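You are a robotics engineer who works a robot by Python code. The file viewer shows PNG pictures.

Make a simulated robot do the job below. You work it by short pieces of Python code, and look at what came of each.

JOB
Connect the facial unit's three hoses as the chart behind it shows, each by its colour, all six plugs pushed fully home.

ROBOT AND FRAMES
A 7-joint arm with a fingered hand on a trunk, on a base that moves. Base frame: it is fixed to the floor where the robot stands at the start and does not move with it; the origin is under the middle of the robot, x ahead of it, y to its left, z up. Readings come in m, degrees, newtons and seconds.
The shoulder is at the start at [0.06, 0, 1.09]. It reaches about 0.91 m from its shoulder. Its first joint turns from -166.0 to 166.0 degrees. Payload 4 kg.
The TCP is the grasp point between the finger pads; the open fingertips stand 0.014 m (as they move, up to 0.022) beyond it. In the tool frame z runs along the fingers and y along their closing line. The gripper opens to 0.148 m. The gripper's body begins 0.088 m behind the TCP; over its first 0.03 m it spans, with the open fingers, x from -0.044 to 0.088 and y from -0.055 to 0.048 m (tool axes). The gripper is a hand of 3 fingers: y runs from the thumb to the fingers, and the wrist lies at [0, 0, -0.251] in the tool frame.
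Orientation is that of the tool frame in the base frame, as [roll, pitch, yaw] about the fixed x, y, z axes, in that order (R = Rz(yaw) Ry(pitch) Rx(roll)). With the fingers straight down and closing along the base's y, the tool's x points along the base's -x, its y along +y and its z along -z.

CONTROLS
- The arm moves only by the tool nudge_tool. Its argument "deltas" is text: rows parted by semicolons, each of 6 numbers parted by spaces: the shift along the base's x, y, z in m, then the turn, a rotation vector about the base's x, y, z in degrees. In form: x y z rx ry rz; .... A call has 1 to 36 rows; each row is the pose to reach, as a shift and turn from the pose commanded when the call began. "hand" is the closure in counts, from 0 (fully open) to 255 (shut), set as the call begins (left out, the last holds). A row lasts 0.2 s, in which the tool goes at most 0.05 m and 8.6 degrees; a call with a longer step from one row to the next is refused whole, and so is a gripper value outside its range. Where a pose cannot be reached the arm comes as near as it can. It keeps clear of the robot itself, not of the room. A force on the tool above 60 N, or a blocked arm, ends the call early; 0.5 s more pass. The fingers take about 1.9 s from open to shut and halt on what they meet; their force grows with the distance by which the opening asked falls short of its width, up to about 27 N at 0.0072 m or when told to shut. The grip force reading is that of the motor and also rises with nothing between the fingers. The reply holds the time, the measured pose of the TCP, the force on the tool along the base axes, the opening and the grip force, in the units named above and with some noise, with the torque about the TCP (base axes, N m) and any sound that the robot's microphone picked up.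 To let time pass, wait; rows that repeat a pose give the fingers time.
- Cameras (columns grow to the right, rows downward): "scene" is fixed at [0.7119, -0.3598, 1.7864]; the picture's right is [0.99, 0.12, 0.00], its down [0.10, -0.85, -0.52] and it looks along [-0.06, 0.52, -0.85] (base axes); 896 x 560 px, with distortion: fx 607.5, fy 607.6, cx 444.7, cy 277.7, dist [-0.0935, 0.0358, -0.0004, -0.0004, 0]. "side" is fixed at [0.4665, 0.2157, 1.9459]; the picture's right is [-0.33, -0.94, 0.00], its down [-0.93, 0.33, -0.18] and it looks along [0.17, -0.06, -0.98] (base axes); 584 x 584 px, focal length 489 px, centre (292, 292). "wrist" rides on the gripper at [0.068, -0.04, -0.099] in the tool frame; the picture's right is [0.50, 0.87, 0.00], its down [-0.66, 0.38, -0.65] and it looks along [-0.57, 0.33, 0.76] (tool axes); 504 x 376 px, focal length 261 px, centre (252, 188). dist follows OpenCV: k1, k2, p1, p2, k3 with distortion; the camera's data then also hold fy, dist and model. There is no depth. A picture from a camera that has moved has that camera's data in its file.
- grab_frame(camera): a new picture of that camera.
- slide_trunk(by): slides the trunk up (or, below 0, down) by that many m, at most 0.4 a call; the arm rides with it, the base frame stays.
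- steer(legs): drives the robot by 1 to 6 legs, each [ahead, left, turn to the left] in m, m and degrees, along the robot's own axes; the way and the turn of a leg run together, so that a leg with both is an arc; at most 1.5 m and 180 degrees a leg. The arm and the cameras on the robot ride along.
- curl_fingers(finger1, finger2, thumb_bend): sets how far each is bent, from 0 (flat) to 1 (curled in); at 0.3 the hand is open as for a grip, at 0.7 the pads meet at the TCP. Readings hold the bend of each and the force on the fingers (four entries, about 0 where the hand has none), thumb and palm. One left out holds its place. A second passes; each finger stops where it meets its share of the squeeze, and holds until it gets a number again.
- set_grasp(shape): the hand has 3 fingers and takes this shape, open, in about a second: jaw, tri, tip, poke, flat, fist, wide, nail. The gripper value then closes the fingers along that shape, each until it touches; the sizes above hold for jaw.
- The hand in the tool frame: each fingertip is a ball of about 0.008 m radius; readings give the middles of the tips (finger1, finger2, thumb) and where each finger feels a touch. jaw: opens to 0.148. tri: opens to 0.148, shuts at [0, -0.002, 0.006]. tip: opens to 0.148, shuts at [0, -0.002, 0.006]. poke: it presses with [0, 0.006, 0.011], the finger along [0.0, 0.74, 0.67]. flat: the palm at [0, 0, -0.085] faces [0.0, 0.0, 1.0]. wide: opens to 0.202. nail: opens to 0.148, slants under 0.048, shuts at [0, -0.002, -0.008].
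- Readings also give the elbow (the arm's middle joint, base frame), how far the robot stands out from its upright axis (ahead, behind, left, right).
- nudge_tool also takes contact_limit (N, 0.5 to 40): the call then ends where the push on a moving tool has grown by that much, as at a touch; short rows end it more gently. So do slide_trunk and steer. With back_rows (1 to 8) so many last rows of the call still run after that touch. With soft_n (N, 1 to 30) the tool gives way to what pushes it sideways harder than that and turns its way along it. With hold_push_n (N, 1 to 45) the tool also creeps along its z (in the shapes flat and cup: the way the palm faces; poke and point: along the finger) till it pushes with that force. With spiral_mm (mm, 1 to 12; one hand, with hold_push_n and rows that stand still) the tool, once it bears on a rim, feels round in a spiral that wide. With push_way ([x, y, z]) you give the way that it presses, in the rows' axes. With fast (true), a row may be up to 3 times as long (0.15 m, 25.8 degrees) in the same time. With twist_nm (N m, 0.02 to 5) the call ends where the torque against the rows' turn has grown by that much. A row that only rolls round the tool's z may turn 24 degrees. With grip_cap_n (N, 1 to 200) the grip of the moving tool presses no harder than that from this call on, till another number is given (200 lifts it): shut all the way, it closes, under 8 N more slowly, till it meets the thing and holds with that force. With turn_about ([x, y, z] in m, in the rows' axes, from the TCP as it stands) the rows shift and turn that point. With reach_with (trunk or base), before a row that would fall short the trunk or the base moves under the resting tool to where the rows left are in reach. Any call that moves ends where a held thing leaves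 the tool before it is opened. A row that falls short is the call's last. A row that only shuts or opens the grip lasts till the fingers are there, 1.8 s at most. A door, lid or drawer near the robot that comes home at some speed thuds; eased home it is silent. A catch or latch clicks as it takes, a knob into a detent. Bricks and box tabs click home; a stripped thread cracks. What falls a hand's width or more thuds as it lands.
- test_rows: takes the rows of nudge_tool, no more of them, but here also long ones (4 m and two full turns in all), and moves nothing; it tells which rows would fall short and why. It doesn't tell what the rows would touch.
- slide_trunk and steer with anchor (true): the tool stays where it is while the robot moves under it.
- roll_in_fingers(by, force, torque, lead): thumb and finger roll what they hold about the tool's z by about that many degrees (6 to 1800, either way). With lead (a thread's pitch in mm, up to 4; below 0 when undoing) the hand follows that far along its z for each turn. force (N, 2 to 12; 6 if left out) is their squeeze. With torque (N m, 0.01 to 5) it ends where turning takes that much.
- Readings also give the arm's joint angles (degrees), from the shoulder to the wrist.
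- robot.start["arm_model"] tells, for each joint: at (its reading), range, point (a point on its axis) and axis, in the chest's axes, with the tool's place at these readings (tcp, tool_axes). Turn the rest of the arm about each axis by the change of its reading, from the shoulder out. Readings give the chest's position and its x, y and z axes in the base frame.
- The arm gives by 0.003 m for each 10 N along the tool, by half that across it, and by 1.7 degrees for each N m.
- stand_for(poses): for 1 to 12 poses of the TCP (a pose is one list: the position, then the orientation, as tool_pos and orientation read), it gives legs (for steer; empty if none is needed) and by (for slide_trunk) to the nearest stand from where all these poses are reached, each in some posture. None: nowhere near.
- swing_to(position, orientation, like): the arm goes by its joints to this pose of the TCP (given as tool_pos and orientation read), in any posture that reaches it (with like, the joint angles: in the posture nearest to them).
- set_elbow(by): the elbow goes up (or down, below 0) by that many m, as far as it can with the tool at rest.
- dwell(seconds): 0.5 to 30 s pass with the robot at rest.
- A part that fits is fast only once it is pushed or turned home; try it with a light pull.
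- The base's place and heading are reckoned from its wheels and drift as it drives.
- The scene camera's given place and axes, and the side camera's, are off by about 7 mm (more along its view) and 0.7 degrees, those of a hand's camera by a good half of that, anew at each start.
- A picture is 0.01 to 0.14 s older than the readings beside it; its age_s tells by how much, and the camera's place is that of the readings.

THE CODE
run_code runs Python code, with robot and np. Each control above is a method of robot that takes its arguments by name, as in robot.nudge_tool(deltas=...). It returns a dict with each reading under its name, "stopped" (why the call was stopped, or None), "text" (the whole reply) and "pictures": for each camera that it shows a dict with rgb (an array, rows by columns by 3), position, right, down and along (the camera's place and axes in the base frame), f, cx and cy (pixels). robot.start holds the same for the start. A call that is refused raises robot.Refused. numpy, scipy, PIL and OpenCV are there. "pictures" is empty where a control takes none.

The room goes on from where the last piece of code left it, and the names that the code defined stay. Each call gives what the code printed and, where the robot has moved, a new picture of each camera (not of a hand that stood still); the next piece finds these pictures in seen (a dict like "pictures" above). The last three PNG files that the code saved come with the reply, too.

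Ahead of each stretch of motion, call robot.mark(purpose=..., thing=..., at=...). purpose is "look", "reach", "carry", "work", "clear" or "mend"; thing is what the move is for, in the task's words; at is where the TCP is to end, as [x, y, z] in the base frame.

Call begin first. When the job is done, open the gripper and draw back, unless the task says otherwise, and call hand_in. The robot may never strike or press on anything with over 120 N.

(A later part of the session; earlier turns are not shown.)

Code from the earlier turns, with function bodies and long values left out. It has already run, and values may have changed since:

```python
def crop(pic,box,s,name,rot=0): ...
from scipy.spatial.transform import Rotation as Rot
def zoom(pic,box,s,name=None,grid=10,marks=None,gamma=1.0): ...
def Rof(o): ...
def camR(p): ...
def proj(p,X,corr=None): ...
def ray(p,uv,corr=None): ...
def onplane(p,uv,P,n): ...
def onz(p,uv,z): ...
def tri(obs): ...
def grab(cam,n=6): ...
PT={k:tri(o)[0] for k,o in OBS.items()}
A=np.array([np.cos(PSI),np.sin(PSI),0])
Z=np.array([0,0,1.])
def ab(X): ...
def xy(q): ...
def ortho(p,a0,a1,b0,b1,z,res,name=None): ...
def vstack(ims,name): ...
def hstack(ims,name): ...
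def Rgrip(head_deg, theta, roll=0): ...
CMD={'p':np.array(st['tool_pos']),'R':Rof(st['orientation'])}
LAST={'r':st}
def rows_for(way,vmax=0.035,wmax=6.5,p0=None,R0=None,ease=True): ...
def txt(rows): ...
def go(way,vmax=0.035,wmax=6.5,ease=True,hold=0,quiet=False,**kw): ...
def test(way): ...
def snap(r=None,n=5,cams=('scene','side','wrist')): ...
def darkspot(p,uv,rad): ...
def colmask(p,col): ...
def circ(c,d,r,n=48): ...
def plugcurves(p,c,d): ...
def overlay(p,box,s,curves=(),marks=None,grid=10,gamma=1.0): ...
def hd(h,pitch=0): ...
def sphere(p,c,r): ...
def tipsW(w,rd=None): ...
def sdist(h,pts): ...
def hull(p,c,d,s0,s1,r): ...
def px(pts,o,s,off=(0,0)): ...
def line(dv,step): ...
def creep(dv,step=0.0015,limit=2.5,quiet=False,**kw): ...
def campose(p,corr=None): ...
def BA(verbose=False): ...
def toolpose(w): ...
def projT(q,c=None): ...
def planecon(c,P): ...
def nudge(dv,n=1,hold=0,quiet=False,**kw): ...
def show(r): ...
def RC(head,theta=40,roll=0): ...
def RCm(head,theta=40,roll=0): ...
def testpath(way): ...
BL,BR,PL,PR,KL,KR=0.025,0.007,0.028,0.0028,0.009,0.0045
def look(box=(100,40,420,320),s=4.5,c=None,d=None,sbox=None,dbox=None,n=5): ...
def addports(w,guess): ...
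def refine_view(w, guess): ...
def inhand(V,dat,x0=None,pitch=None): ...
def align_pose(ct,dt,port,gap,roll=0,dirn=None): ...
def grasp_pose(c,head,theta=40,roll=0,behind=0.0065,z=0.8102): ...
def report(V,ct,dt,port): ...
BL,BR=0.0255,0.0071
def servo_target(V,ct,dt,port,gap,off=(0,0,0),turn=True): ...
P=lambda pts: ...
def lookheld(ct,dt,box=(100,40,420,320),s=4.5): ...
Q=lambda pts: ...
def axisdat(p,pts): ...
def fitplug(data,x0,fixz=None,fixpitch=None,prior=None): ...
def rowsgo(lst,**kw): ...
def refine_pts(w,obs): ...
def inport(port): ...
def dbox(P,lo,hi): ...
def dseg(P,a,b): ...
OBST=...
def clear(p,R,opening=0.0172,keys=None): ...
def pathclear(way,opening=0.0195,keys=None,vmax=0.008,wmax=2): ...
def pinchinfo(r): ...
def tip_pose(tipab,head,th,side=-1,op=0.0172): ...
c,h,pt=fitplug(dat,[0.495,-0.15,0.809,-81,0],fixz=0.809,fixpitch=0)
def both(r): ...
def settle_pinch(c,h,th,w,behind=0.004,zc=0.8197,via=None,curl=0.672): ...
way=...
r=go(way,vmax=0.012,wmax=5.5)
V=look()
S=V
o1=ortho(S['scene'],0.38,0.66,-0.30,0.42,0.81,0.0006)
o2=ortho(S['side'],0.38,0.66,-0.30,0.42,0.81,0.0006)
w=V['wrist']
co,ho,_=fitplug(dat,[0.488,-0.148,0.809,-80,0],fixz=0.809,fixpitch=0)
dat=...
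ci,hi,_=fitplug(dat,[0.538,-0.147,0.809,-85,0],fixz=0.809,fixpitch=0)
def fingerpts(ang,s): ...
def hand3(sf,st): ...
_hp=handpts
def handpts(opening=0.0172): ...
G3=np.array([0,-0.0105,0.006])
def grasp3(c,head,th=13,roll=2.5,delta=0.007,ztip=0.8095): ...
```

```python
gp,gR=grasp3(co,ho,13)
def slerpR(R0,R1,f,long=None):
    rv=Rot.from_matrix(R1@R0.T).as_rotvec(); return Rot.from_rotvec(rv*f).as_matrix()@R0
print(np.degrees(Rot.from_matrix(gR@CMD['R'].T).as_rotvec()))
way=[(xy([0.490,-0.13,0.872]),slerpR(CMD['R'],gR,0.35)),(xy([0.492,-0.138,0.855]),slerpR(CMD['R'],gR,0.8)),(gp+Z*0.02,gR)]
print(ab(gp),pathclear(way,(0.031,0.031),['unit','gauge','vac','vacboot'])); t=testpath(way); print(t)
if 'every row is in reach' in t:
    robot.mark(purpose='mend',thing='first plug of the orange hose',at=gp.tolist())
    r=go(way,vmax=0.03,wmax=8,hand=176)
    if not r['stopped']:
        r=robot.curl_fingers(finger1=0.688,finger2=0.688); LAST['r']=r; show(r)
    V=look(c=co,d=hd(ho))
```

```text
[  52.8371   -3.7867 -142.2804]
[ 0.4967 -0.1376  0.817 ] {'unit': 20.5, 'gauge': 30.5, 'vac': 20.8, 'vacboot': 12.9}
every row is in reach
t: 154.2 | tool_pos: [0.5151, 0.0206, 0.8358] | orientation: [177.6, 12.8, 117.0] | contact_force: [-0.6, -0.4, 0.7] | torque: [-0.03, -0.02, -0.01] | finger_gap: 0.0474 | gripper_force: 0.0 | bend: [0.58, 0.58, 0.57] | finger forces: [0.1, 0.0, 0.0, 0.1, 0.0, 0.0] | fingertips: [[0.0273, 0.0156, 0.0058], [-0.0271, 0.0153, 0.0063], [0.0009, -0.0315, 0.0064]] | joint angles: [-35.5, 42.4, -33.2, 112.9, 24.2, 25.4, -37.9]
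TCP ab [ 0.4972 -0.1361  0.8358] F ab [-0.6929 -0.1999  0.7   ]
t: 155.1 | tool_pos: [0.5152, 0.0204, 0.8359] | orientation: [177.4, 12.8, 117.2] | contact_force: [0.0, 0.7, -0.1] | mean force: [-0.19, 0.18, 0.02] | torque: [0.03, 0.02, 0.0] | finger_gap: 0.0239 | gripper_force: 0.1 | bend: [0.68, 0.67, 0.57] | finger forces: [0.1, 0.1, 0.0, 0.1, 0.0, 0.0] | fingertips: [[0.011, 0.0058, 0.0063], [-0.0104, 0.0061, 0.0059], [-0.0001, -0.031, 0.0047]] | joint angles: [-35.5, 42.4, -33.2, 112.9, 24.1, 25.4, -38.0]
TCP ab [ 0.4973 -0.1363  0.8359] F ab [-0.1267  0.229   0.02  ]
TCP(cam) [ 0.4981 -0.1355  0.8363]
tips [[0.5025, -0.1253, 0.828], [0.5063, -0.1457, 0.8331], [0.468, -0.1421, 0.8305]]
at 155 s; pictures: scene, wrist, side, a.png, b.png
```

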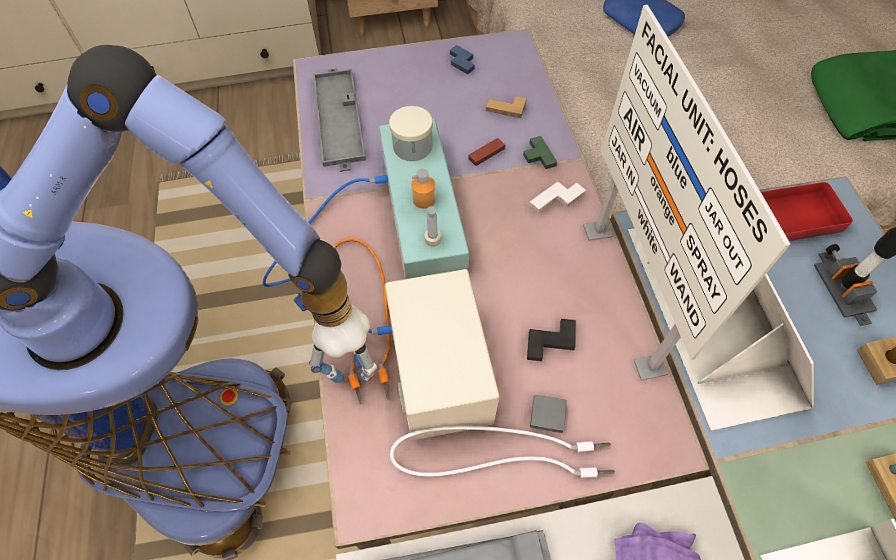

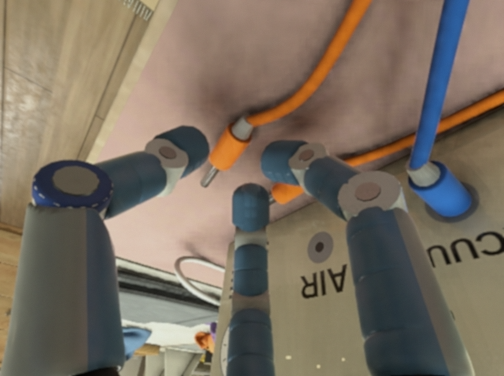

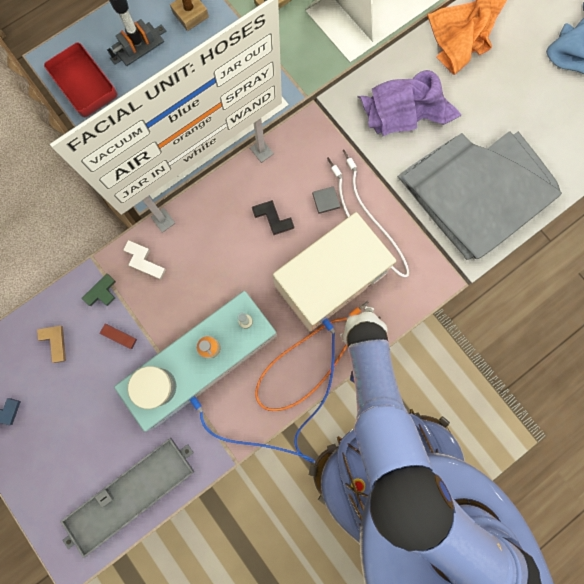

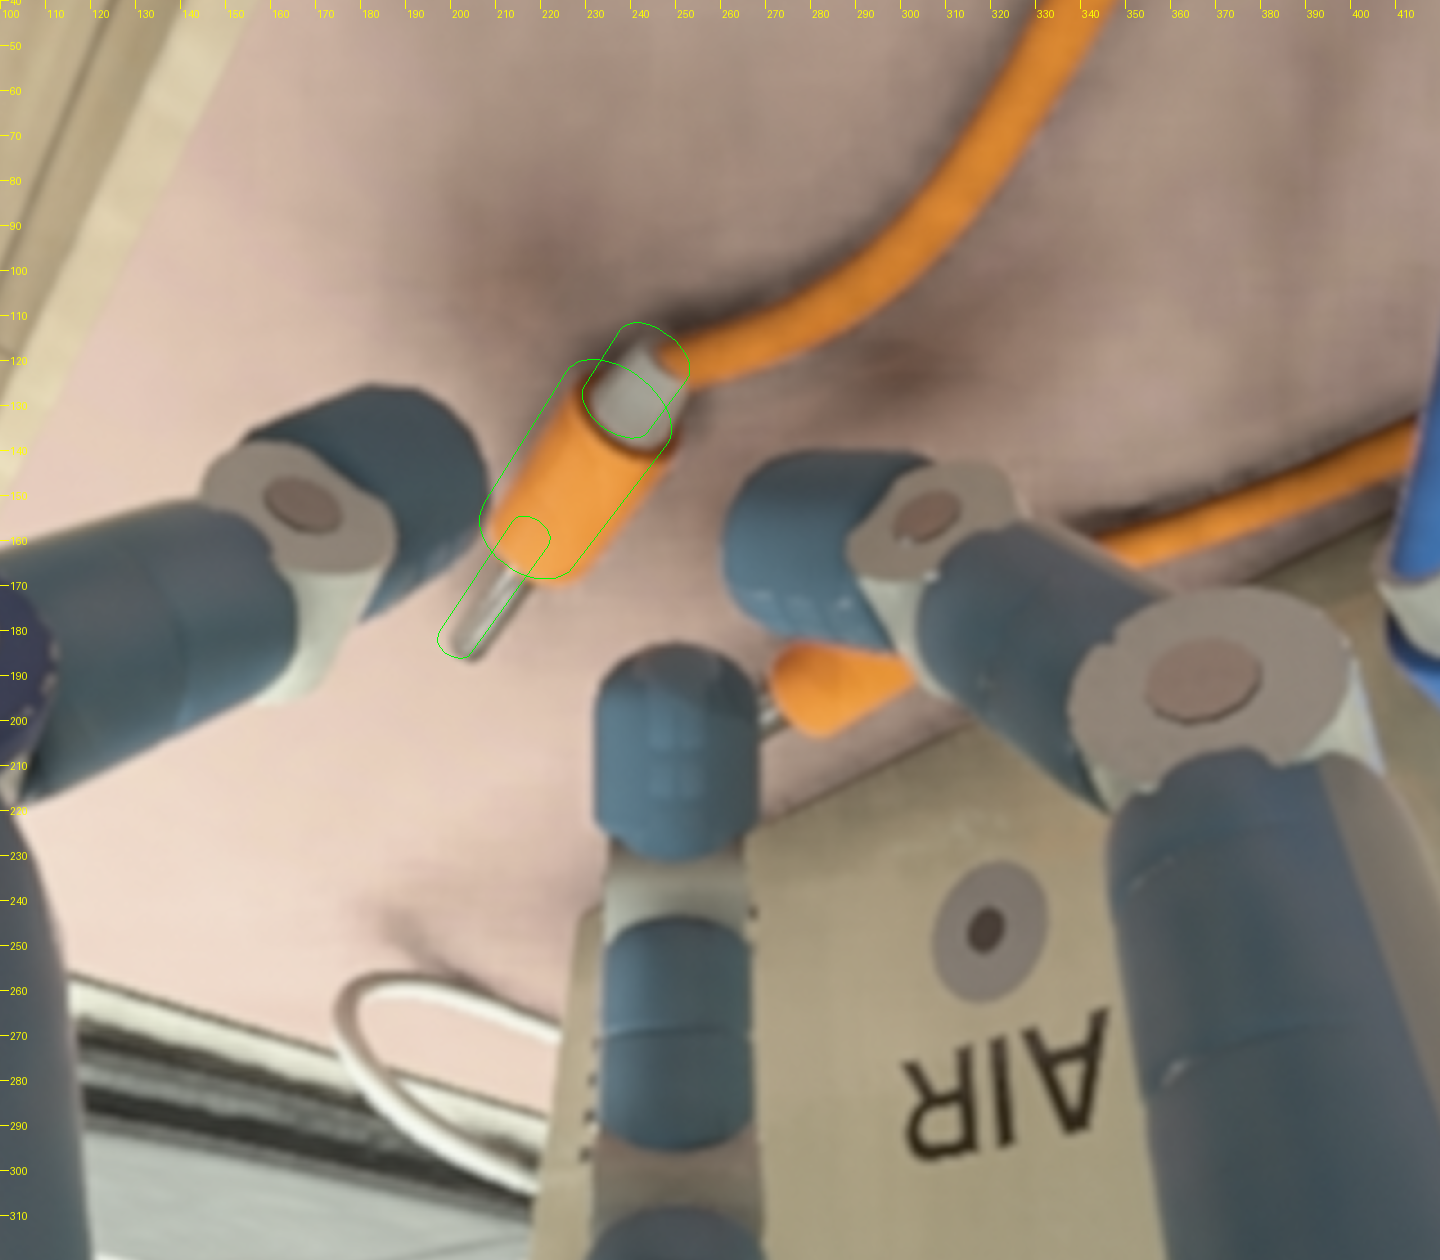

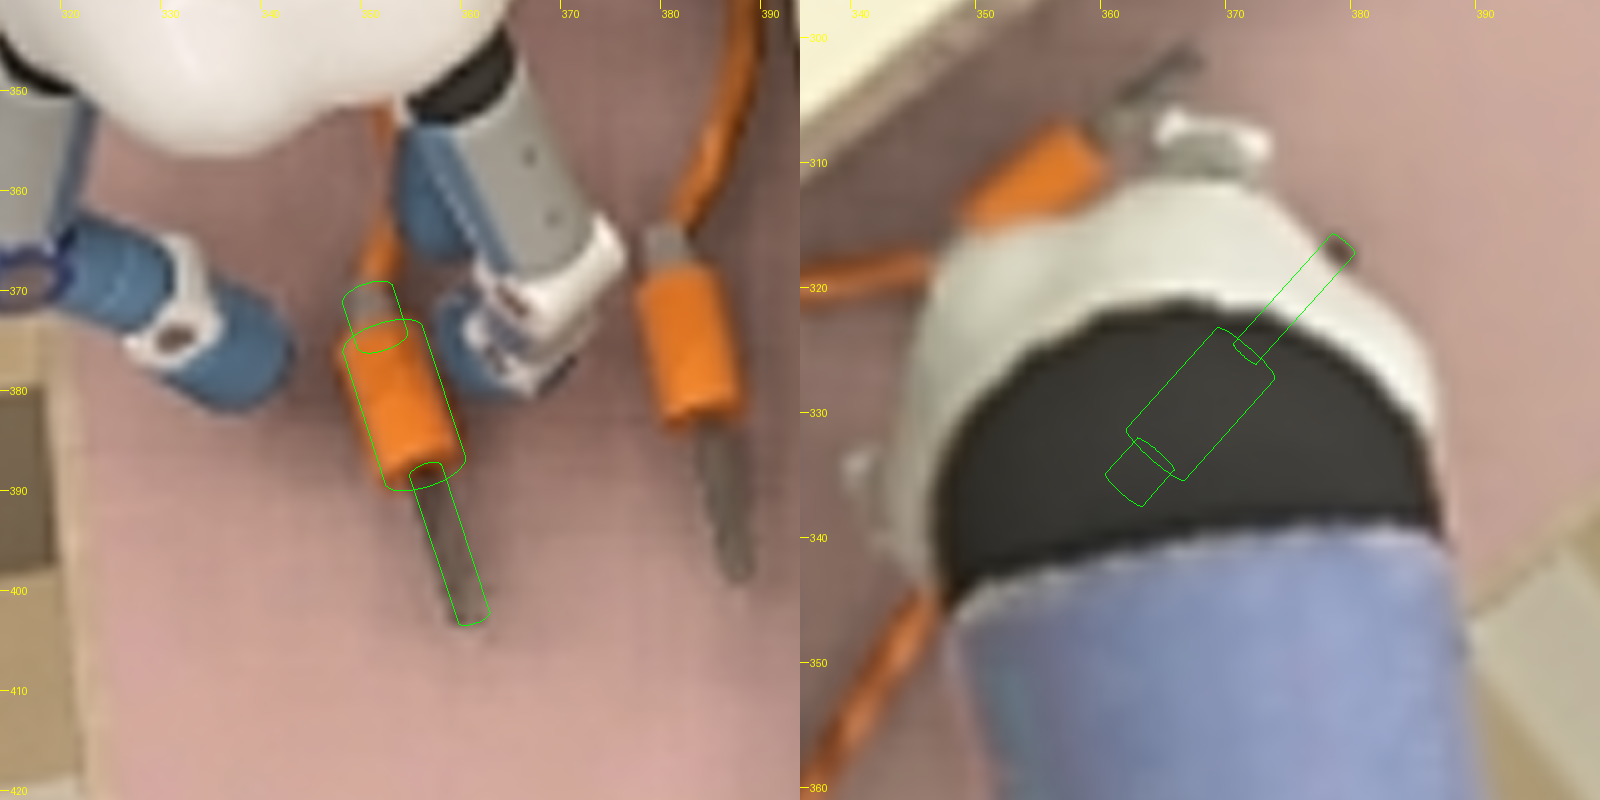

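```python
w=V['wrist']; addports(w,[('AIR',6)]); BA()
dat=[(w,'b',P([(570,402),(535,455),(500,515),(672,455),(630,520),(588,572),(550,586),(505,555)])),(w,'p',P([(497,570),(472,603),(453,632),(533,585),(508,622),(487,652)])),(w,'t',P([(468,645)]))]
c,h,pt=fitplug(dat,np.r_[ab(co),ho,0],fixz=0.8085,fixpitch=0)
ft=np.array(LAST['r']['fingertips'])
def grasp3(c,head,th,roll,delta,ft,ztip,gap=0.0162):
    R=Rgrip(head,th,roll); d=hd(head); left=np.cross(Z,d); W=ft@R.T
    mid=(W[0]+W[1])/2
    p=np.array([c[0],c[1],0.])+d*(-delta-(R@np.array([0,0,0.006]))@d)+left*(gap-mid@left); p[2]=ztip-W[0][2]
    return p,R
gp,gR=grasp3(c,h,11,4,0.008,ft,0.8098); print(ab(gp),ab(ft@gR.T+gp))
T_,R_=toolpose(w); tgt=CMD['p']+gp-T_; print(ab(gp-T_))
robot.mark(purpose='mend',thing='first plug of the orange hose',at=gp.tolist())
r=go([(tgt+Z*0.009,gR),(tgt+Z*0.0005,gR)],vmax=0.004,wmax=3,hold=2)
V=look(c=c,d=hd(h))
```

```text
AIR [1.1236 1.2858]
scene [ 3.9622 -1.8781  2.9026] [-0.1898 -0.4364 -0.0644] sd [3.383  2.7672 3.0536]
side [ 0.2824  3.5174 -0.3501] [0.0361 0.1864 0.0149] sd [3.8803 3.3316 2.7766]
wrist [-0.1263 -2.494   0.8977] [ 0.1156  0.1988 -0.1335] sd [0.2733 0.5305 0.6308]
VAC [ 0.5665 -0.0762  0.8405] [0.5 0.3 0.6] [-0.   0.   0.  -0.   0.   0.  -0.1 -0.1 -0.   0.  -0.  -0.  -0.1  0.  -0.  -0. ]
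AIR [ 0.567  -0.151   0.8402] [0.6 0.5 0.6] [-0.1 -0.   0.  -0.1 -0.1 -0.1  0.1  0.2 -0.  -0.   0.   0.  -0.  -0. ]
WAND [0.6048 0.0685 0.8405] [0.5 0.4 0.7] [-0.   0.1  0.   0.   0.1  0. ]
SPRAY [0.6048 0.1636 0.8402] [0.5 0.5 0.7] [ 0.1 -0.  -0.   0.1  0.  -0. ]
JOUT [0.6049 0.2635 0.8405] [0.6 0.6 0.7] [ 0.   0.1  0.1 -0.  -0.1 -0.   0.   0. ]
JIN [0.6049 0.3384 0.8404] [0.6 1.  0.7] [ 0.1 -0.   0.  -0.   0.   0.  -0.  -0. ]
plug [  0.4896  -0.1475   0.8083 -79.9512  -0.1219] sd [0.0002 0.0005 0.0004 0.2996 0.4223] res [-0.5 -0.3 -1.  -1.4  0.3  0.2  0.5 -0.1 -0.1  0.4  0.2 -0.6 -0.2  0.1 -0.1  0.2 -0.3 -0.1]
[ 0.4977 -0.1368  0.8177] [[ 0.5023 -0.1262  0.8098]
 [ 0.5059 -0.1468  0.8143]
 [ 0.4677 -0.1431  0.8109]]
[ 0.0001 -0.001  -0.0181]
t: 156.9 | tool_pos: [0.5153, 0.0199, 0.8176] | orientation: [175.7, 10.9, 116.8] | contact_force: [-0.1, 0.6, -0.3] | mean force: [0.07, 0.64, 0.3] | torque: [0.01, 0.04, -0.02] | finger_gap: 0.0231 | gripper_force: 0.0 | bend: [0.68, 0.68, 0.57] | finger forces: [0.1, 0.1, 0.1, 0.0, 0.0, 0.0] | fingertips: [[0.0098, 0.0058, 0.0061], [-0.0094, 0.0056, 0.006], [-0.0001, -0.031, 0.0047]] | joint angles: [-30.2, 43.0, -28.0, 113.6, 26.6, 21.6, -41.5]
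TCP ab [ 0.4972 -0.1368  0.8176] F ab [0.2602 0.5889 0.3   ]
TCP(cam) [ 0.4963 -0.1378  0.819 ]
tips [[0.5011, -0.1284, 0.8116], [0.5039, -0.147, 0.8153], [0.4663, -0.1441, 0.8122]]
at 157 s; pictures: scene, wrist, side, a.png, b.png
```

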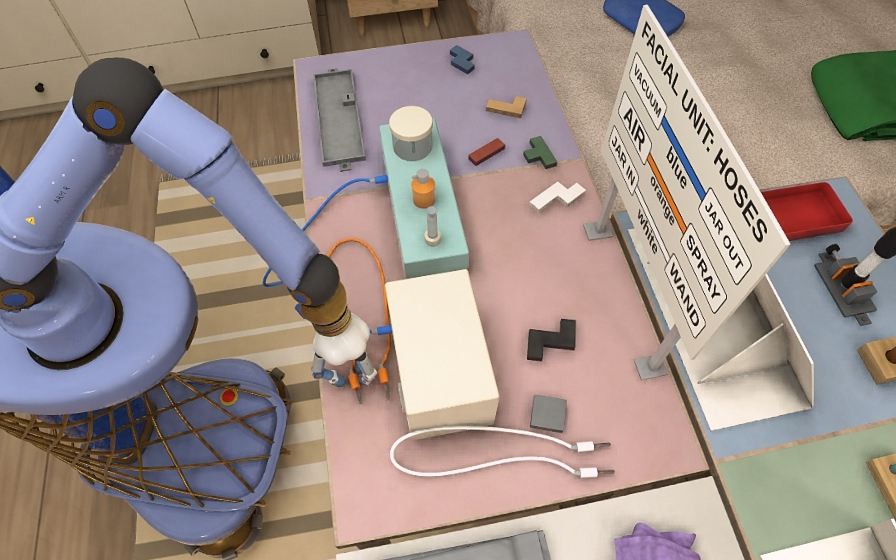

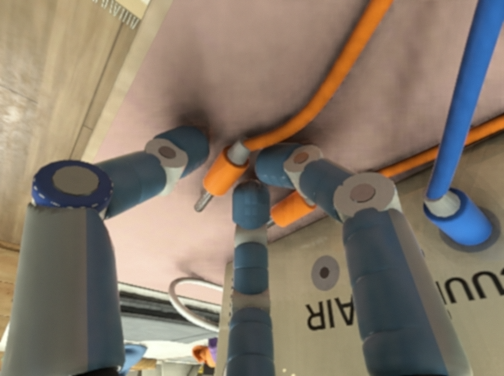

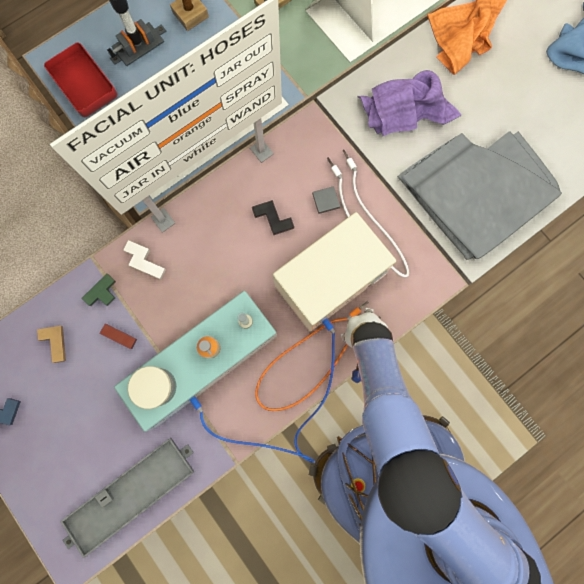

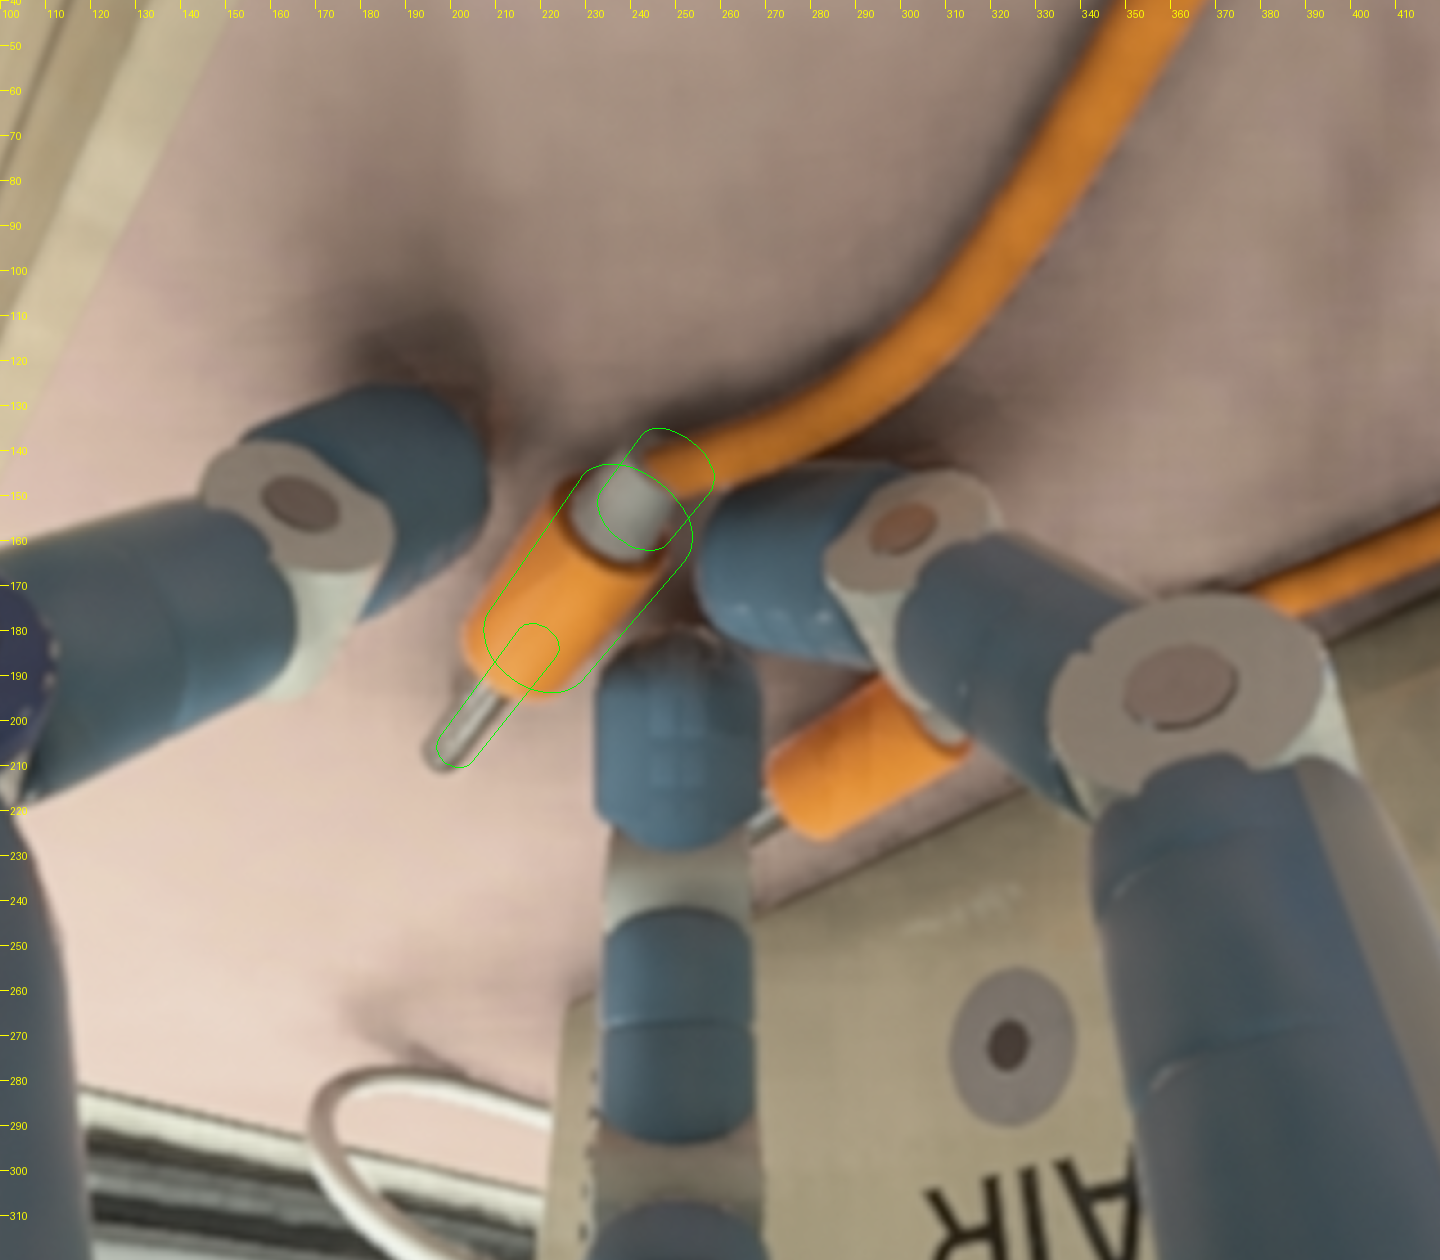

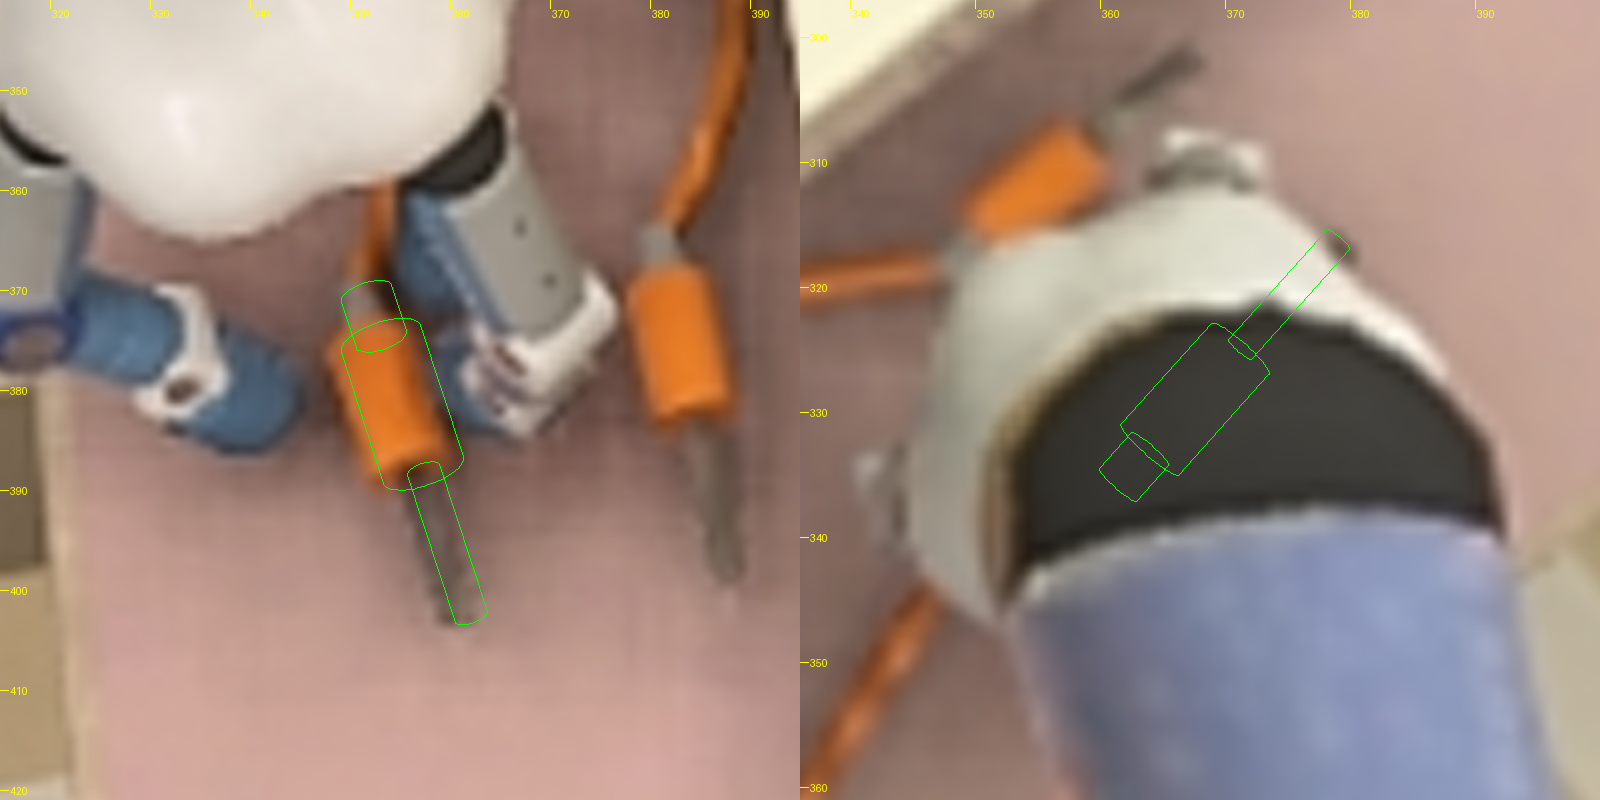

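```python
r=nudge(-Z*0.0012,1,hold=2)
for i in range(3):
    if r['stopped'] or r['mean force'][2]>0.5 or 'touch' in r: break
    r=nudge(-Z*0.0007,1,hold=2)
V=look(c=c,d=hd(h))
```

```text
t: 157.6 | tool_pos: [0.5162, 0.0196, 0.8177] | orientation: [175.9, 10.9, 116.8] | contact_force: [0.2, -0.4, 0.8] | mean force: [-0.19, -0.02, 0.59] | torque: [-0.03, 0.05, 0.02] | finger_gap: 0.023 | gripper_force: 0.7 | bend: [0.68, 0.68, 0.57] | finger forces: [0.1, 0.1, 0.0, 0.0, 0.9, 0.1] | fingertips: [[0.0098, 0.0058, 0.0061], [-0.0094, 0.0056, 0.006], [-0.0001, -0.031, 0.0047]] | touch: [-, -, [0.0044, -0.0326, 0.0139]] | joint angles: [-30.1, 43.2, -28.0, 113.5, 26.7, 21.5, -41.5]
TCP ab [ 0.498  -0.1374  0.8177] F ab [-0.1872  0.0384  0.59  ]
TCP(cam) [ 0.497  -0.1368  0.8181]
tips [[0.5018, -0.1273, 0.8107], [0.5046, -0.1459, 0.8144], [0.4671, -0.143, 0.8114]]
at 158 s; pictures: scene, wrist, side, a.png, b.png
```

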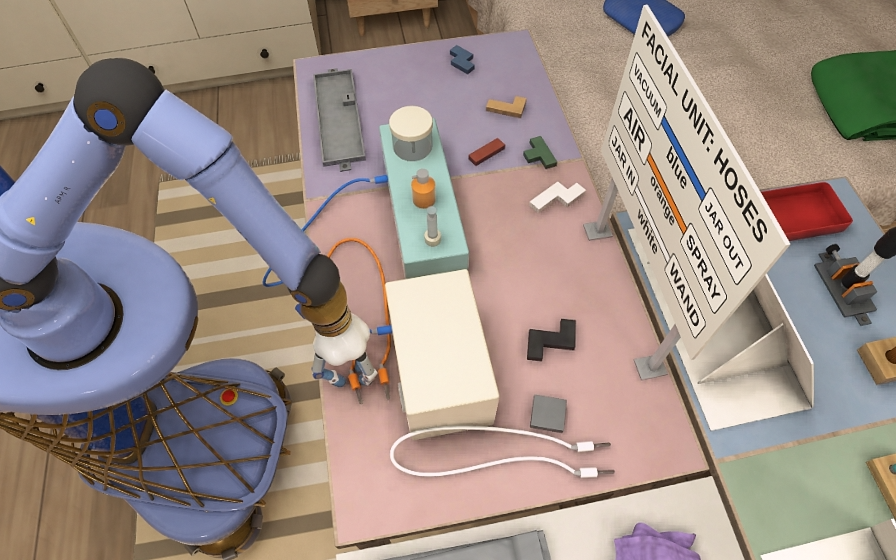

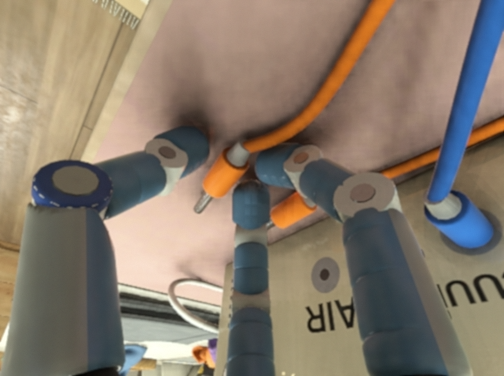

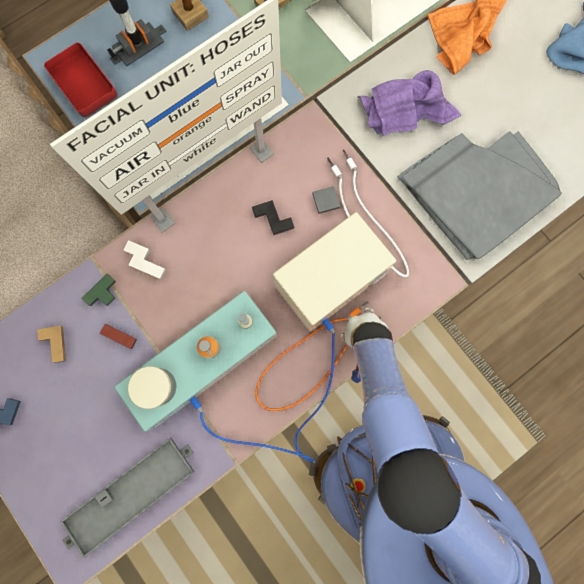

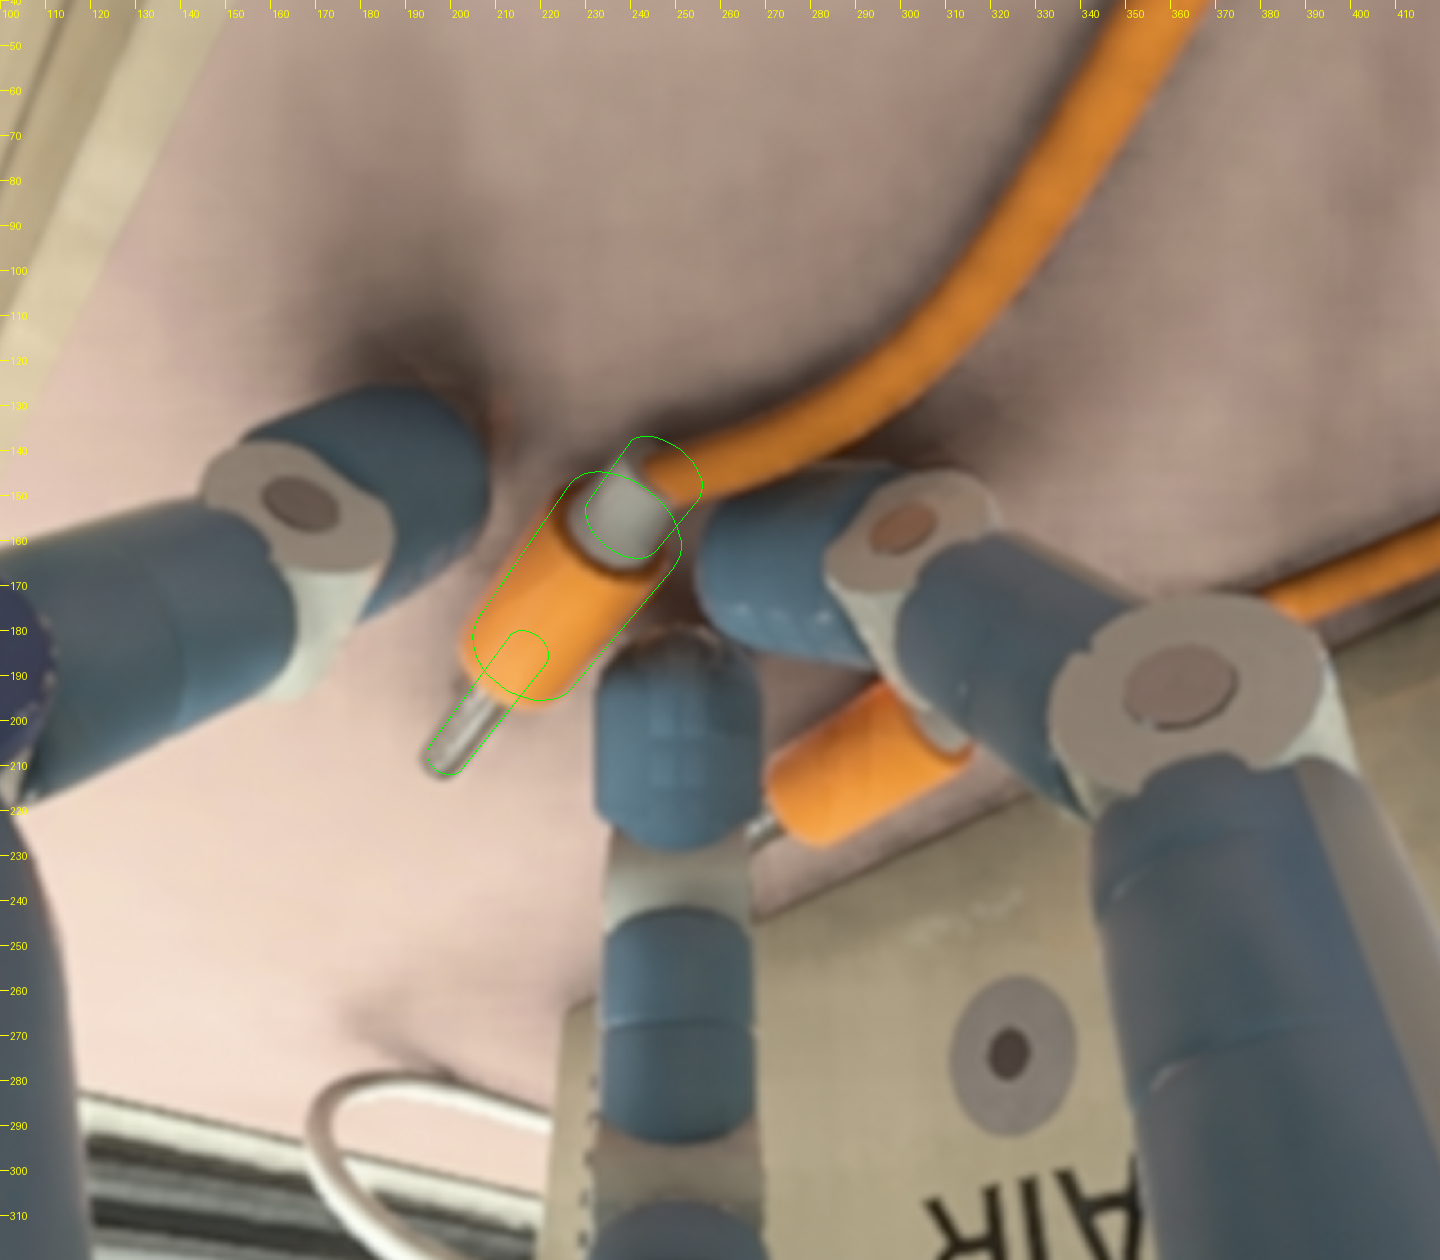

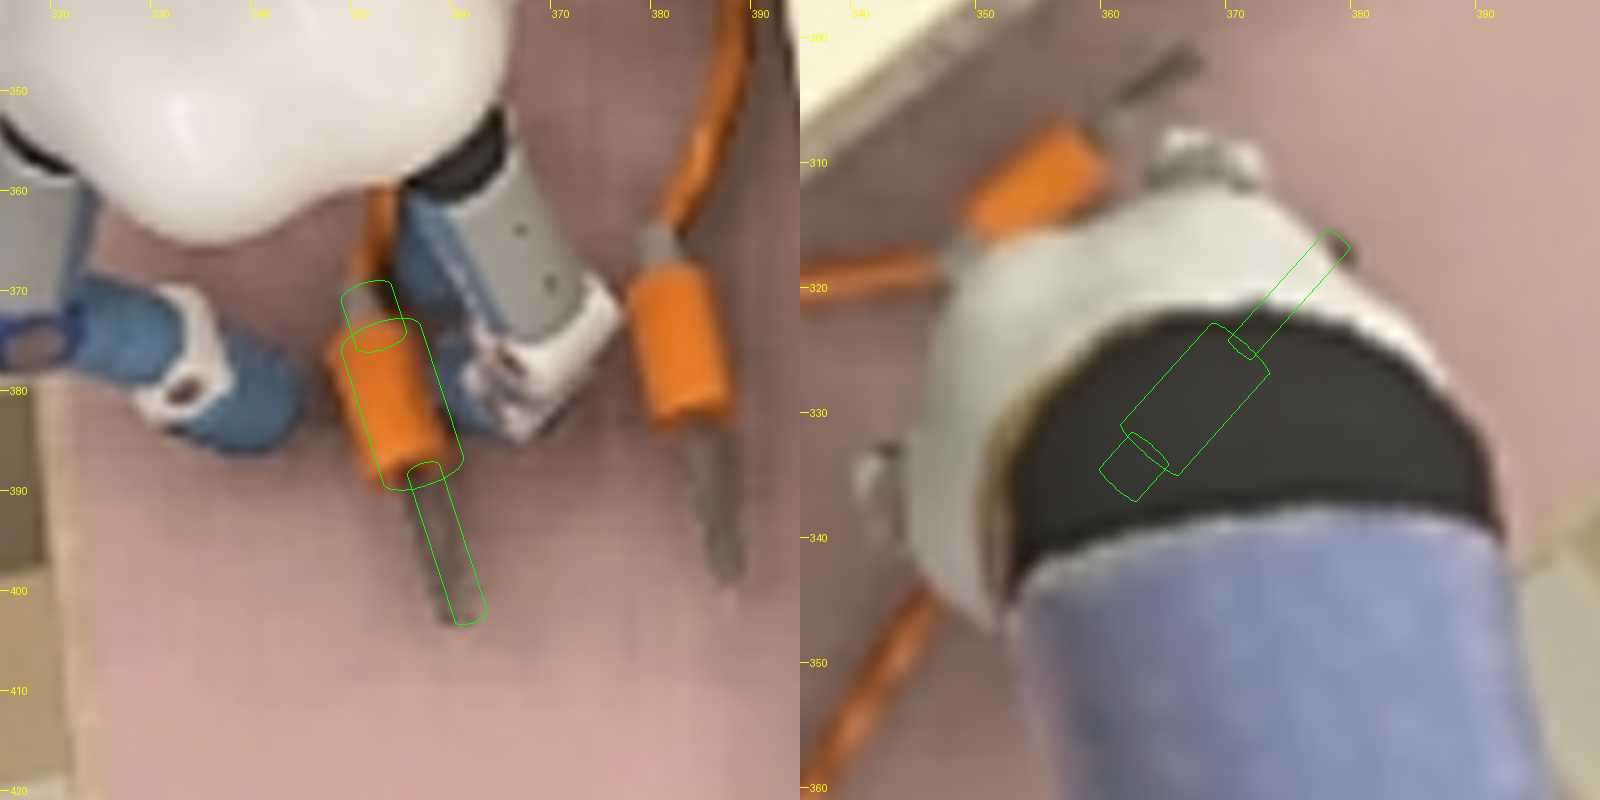

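```python
R1=Rgrip(h,11,1.8); th_=np.array([0,-0.031,0.0139])
p1=CMD['p']+CMD['R']@th_-R1@th_+Z*0.0005
r=go([(p1,R1)],vmax=0.002,wmax=2,hold=2)
if not r['stopped'] and r['finger forces'][4]<0.3:
    r=robot.curl_fingers(thumb_bend=0.675); LAST['r']=r; show(r)
def info3(r):
    R=Rof(r['orientation']); T=np.array(r['tool_pos'])
    for i in range(3):
        f=np.array(r['fingertips'][i]); t=r['touch'][i] if 'touch' in r else None
        if t is None or isinstance(t,str): print(i,'tip',ab(T+R@f).round(4),'no touch'); continue
        t=np.array(t,float); print(i,'tip',ab(T+R@f).round(4),'touch',ab(T+R@t).round(4),'touch-tip tool',((t-f)*1000).round(1),'up',round((R@(t-f))[2]*1000,1))
info3(r)
V=look(c=c,d=hd(h))
```

```text
t: 158.5 | tool_pos: [0.5159, 0.0202, 0.8157] | orientation: [177.9, 10.9, 117.2] | contact_force: [0.1, 0.4, 0.5] | mean force: [-0.15, 0.62, 0.36] | torque: [0.02, -0.02, 0.02] | finger_gap: 0.0231 | gripper_force: 0.1 | bend: [0.68, 0.68, 0.57] | finger forces: [0.0, 0.1, 0.0, 0.0, 0.1, 0.0] | fingertips: [[0.0098, 0.0058, 0.0061], [-0.0094, 0.0056, 0.006], [-0.0001, -0.031, 0.0047]] | joint angles: [-31.7, 44.5, -29.6, 111.6, 25.6, 24.6, -39.9]
TCP ab [ 0.4979 -0.1367  0.8157] F ab [0.0445 0.6363 0.36  ]
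t: 159.8 | tool_pos: [0.5157, 0.021, 0.8173] | orientation: [177.7, 11.0, 117.2] | contact_force: [0.6, 1.0, 1.6] | mean force: [-0.54, -0.46, 2.7] | torque: [0.04, 0.01, 0.01] | finger_gap: 0.0091 | gripper_force: 11.5 | bend: [0.68, 0.68, 0.65] | finger forces: [3.9, 6.3, 0.1, 0.0, 12.2, 0.1] | fingertips: [[0.0117, 0.0064, 0.0061], [-0.0094, 0.0069, 0.0059], [0.0005, -0.0158, 0.0063]] | touch: [[0.0101, -0.0004, 0.008], [-0.0097, 0.0017, 0.0088], [-0.0001, -0.0112, 0.0071]] | joint angles: [-31.7, 44.4, -29.7, 111.6, 25.5, 24.6, -39.9]
TCP ab [ 0.4979 -0.1359  0.8173] F ab [-0.6538 -0.2752  2.7   ]
0 tip [ 0.5027 -0.1246  0.8093] touch [ 0.4964 -0.1277  0.8075] touch-tip tool [-1.6 -6.8  1.9] up -1.8
1 tip [ 0.5067 -0.1449  0.8136] touch [ 0.5018 -0.1466  0.8106] touch-tip tool [-0.3 -5.2  2.9] up -3.0
2 tip [ 0.4827 -0.1393  0.8104] touch [ 0.4874 -0.1392  0.8099] touch-tip tool [-0.6  4.6  0.8] up -0.5
TCP(cam) [ 0.4969 -0.1358  0.8165]
tips [[0.5017, -0.1245, 0.8085], [0.5056, -0.1448, 0.8128], [0.4817, -0.1392, 0.8097]]
at 160 s; pictures: scene, wrist, side, a.png, b.png
```

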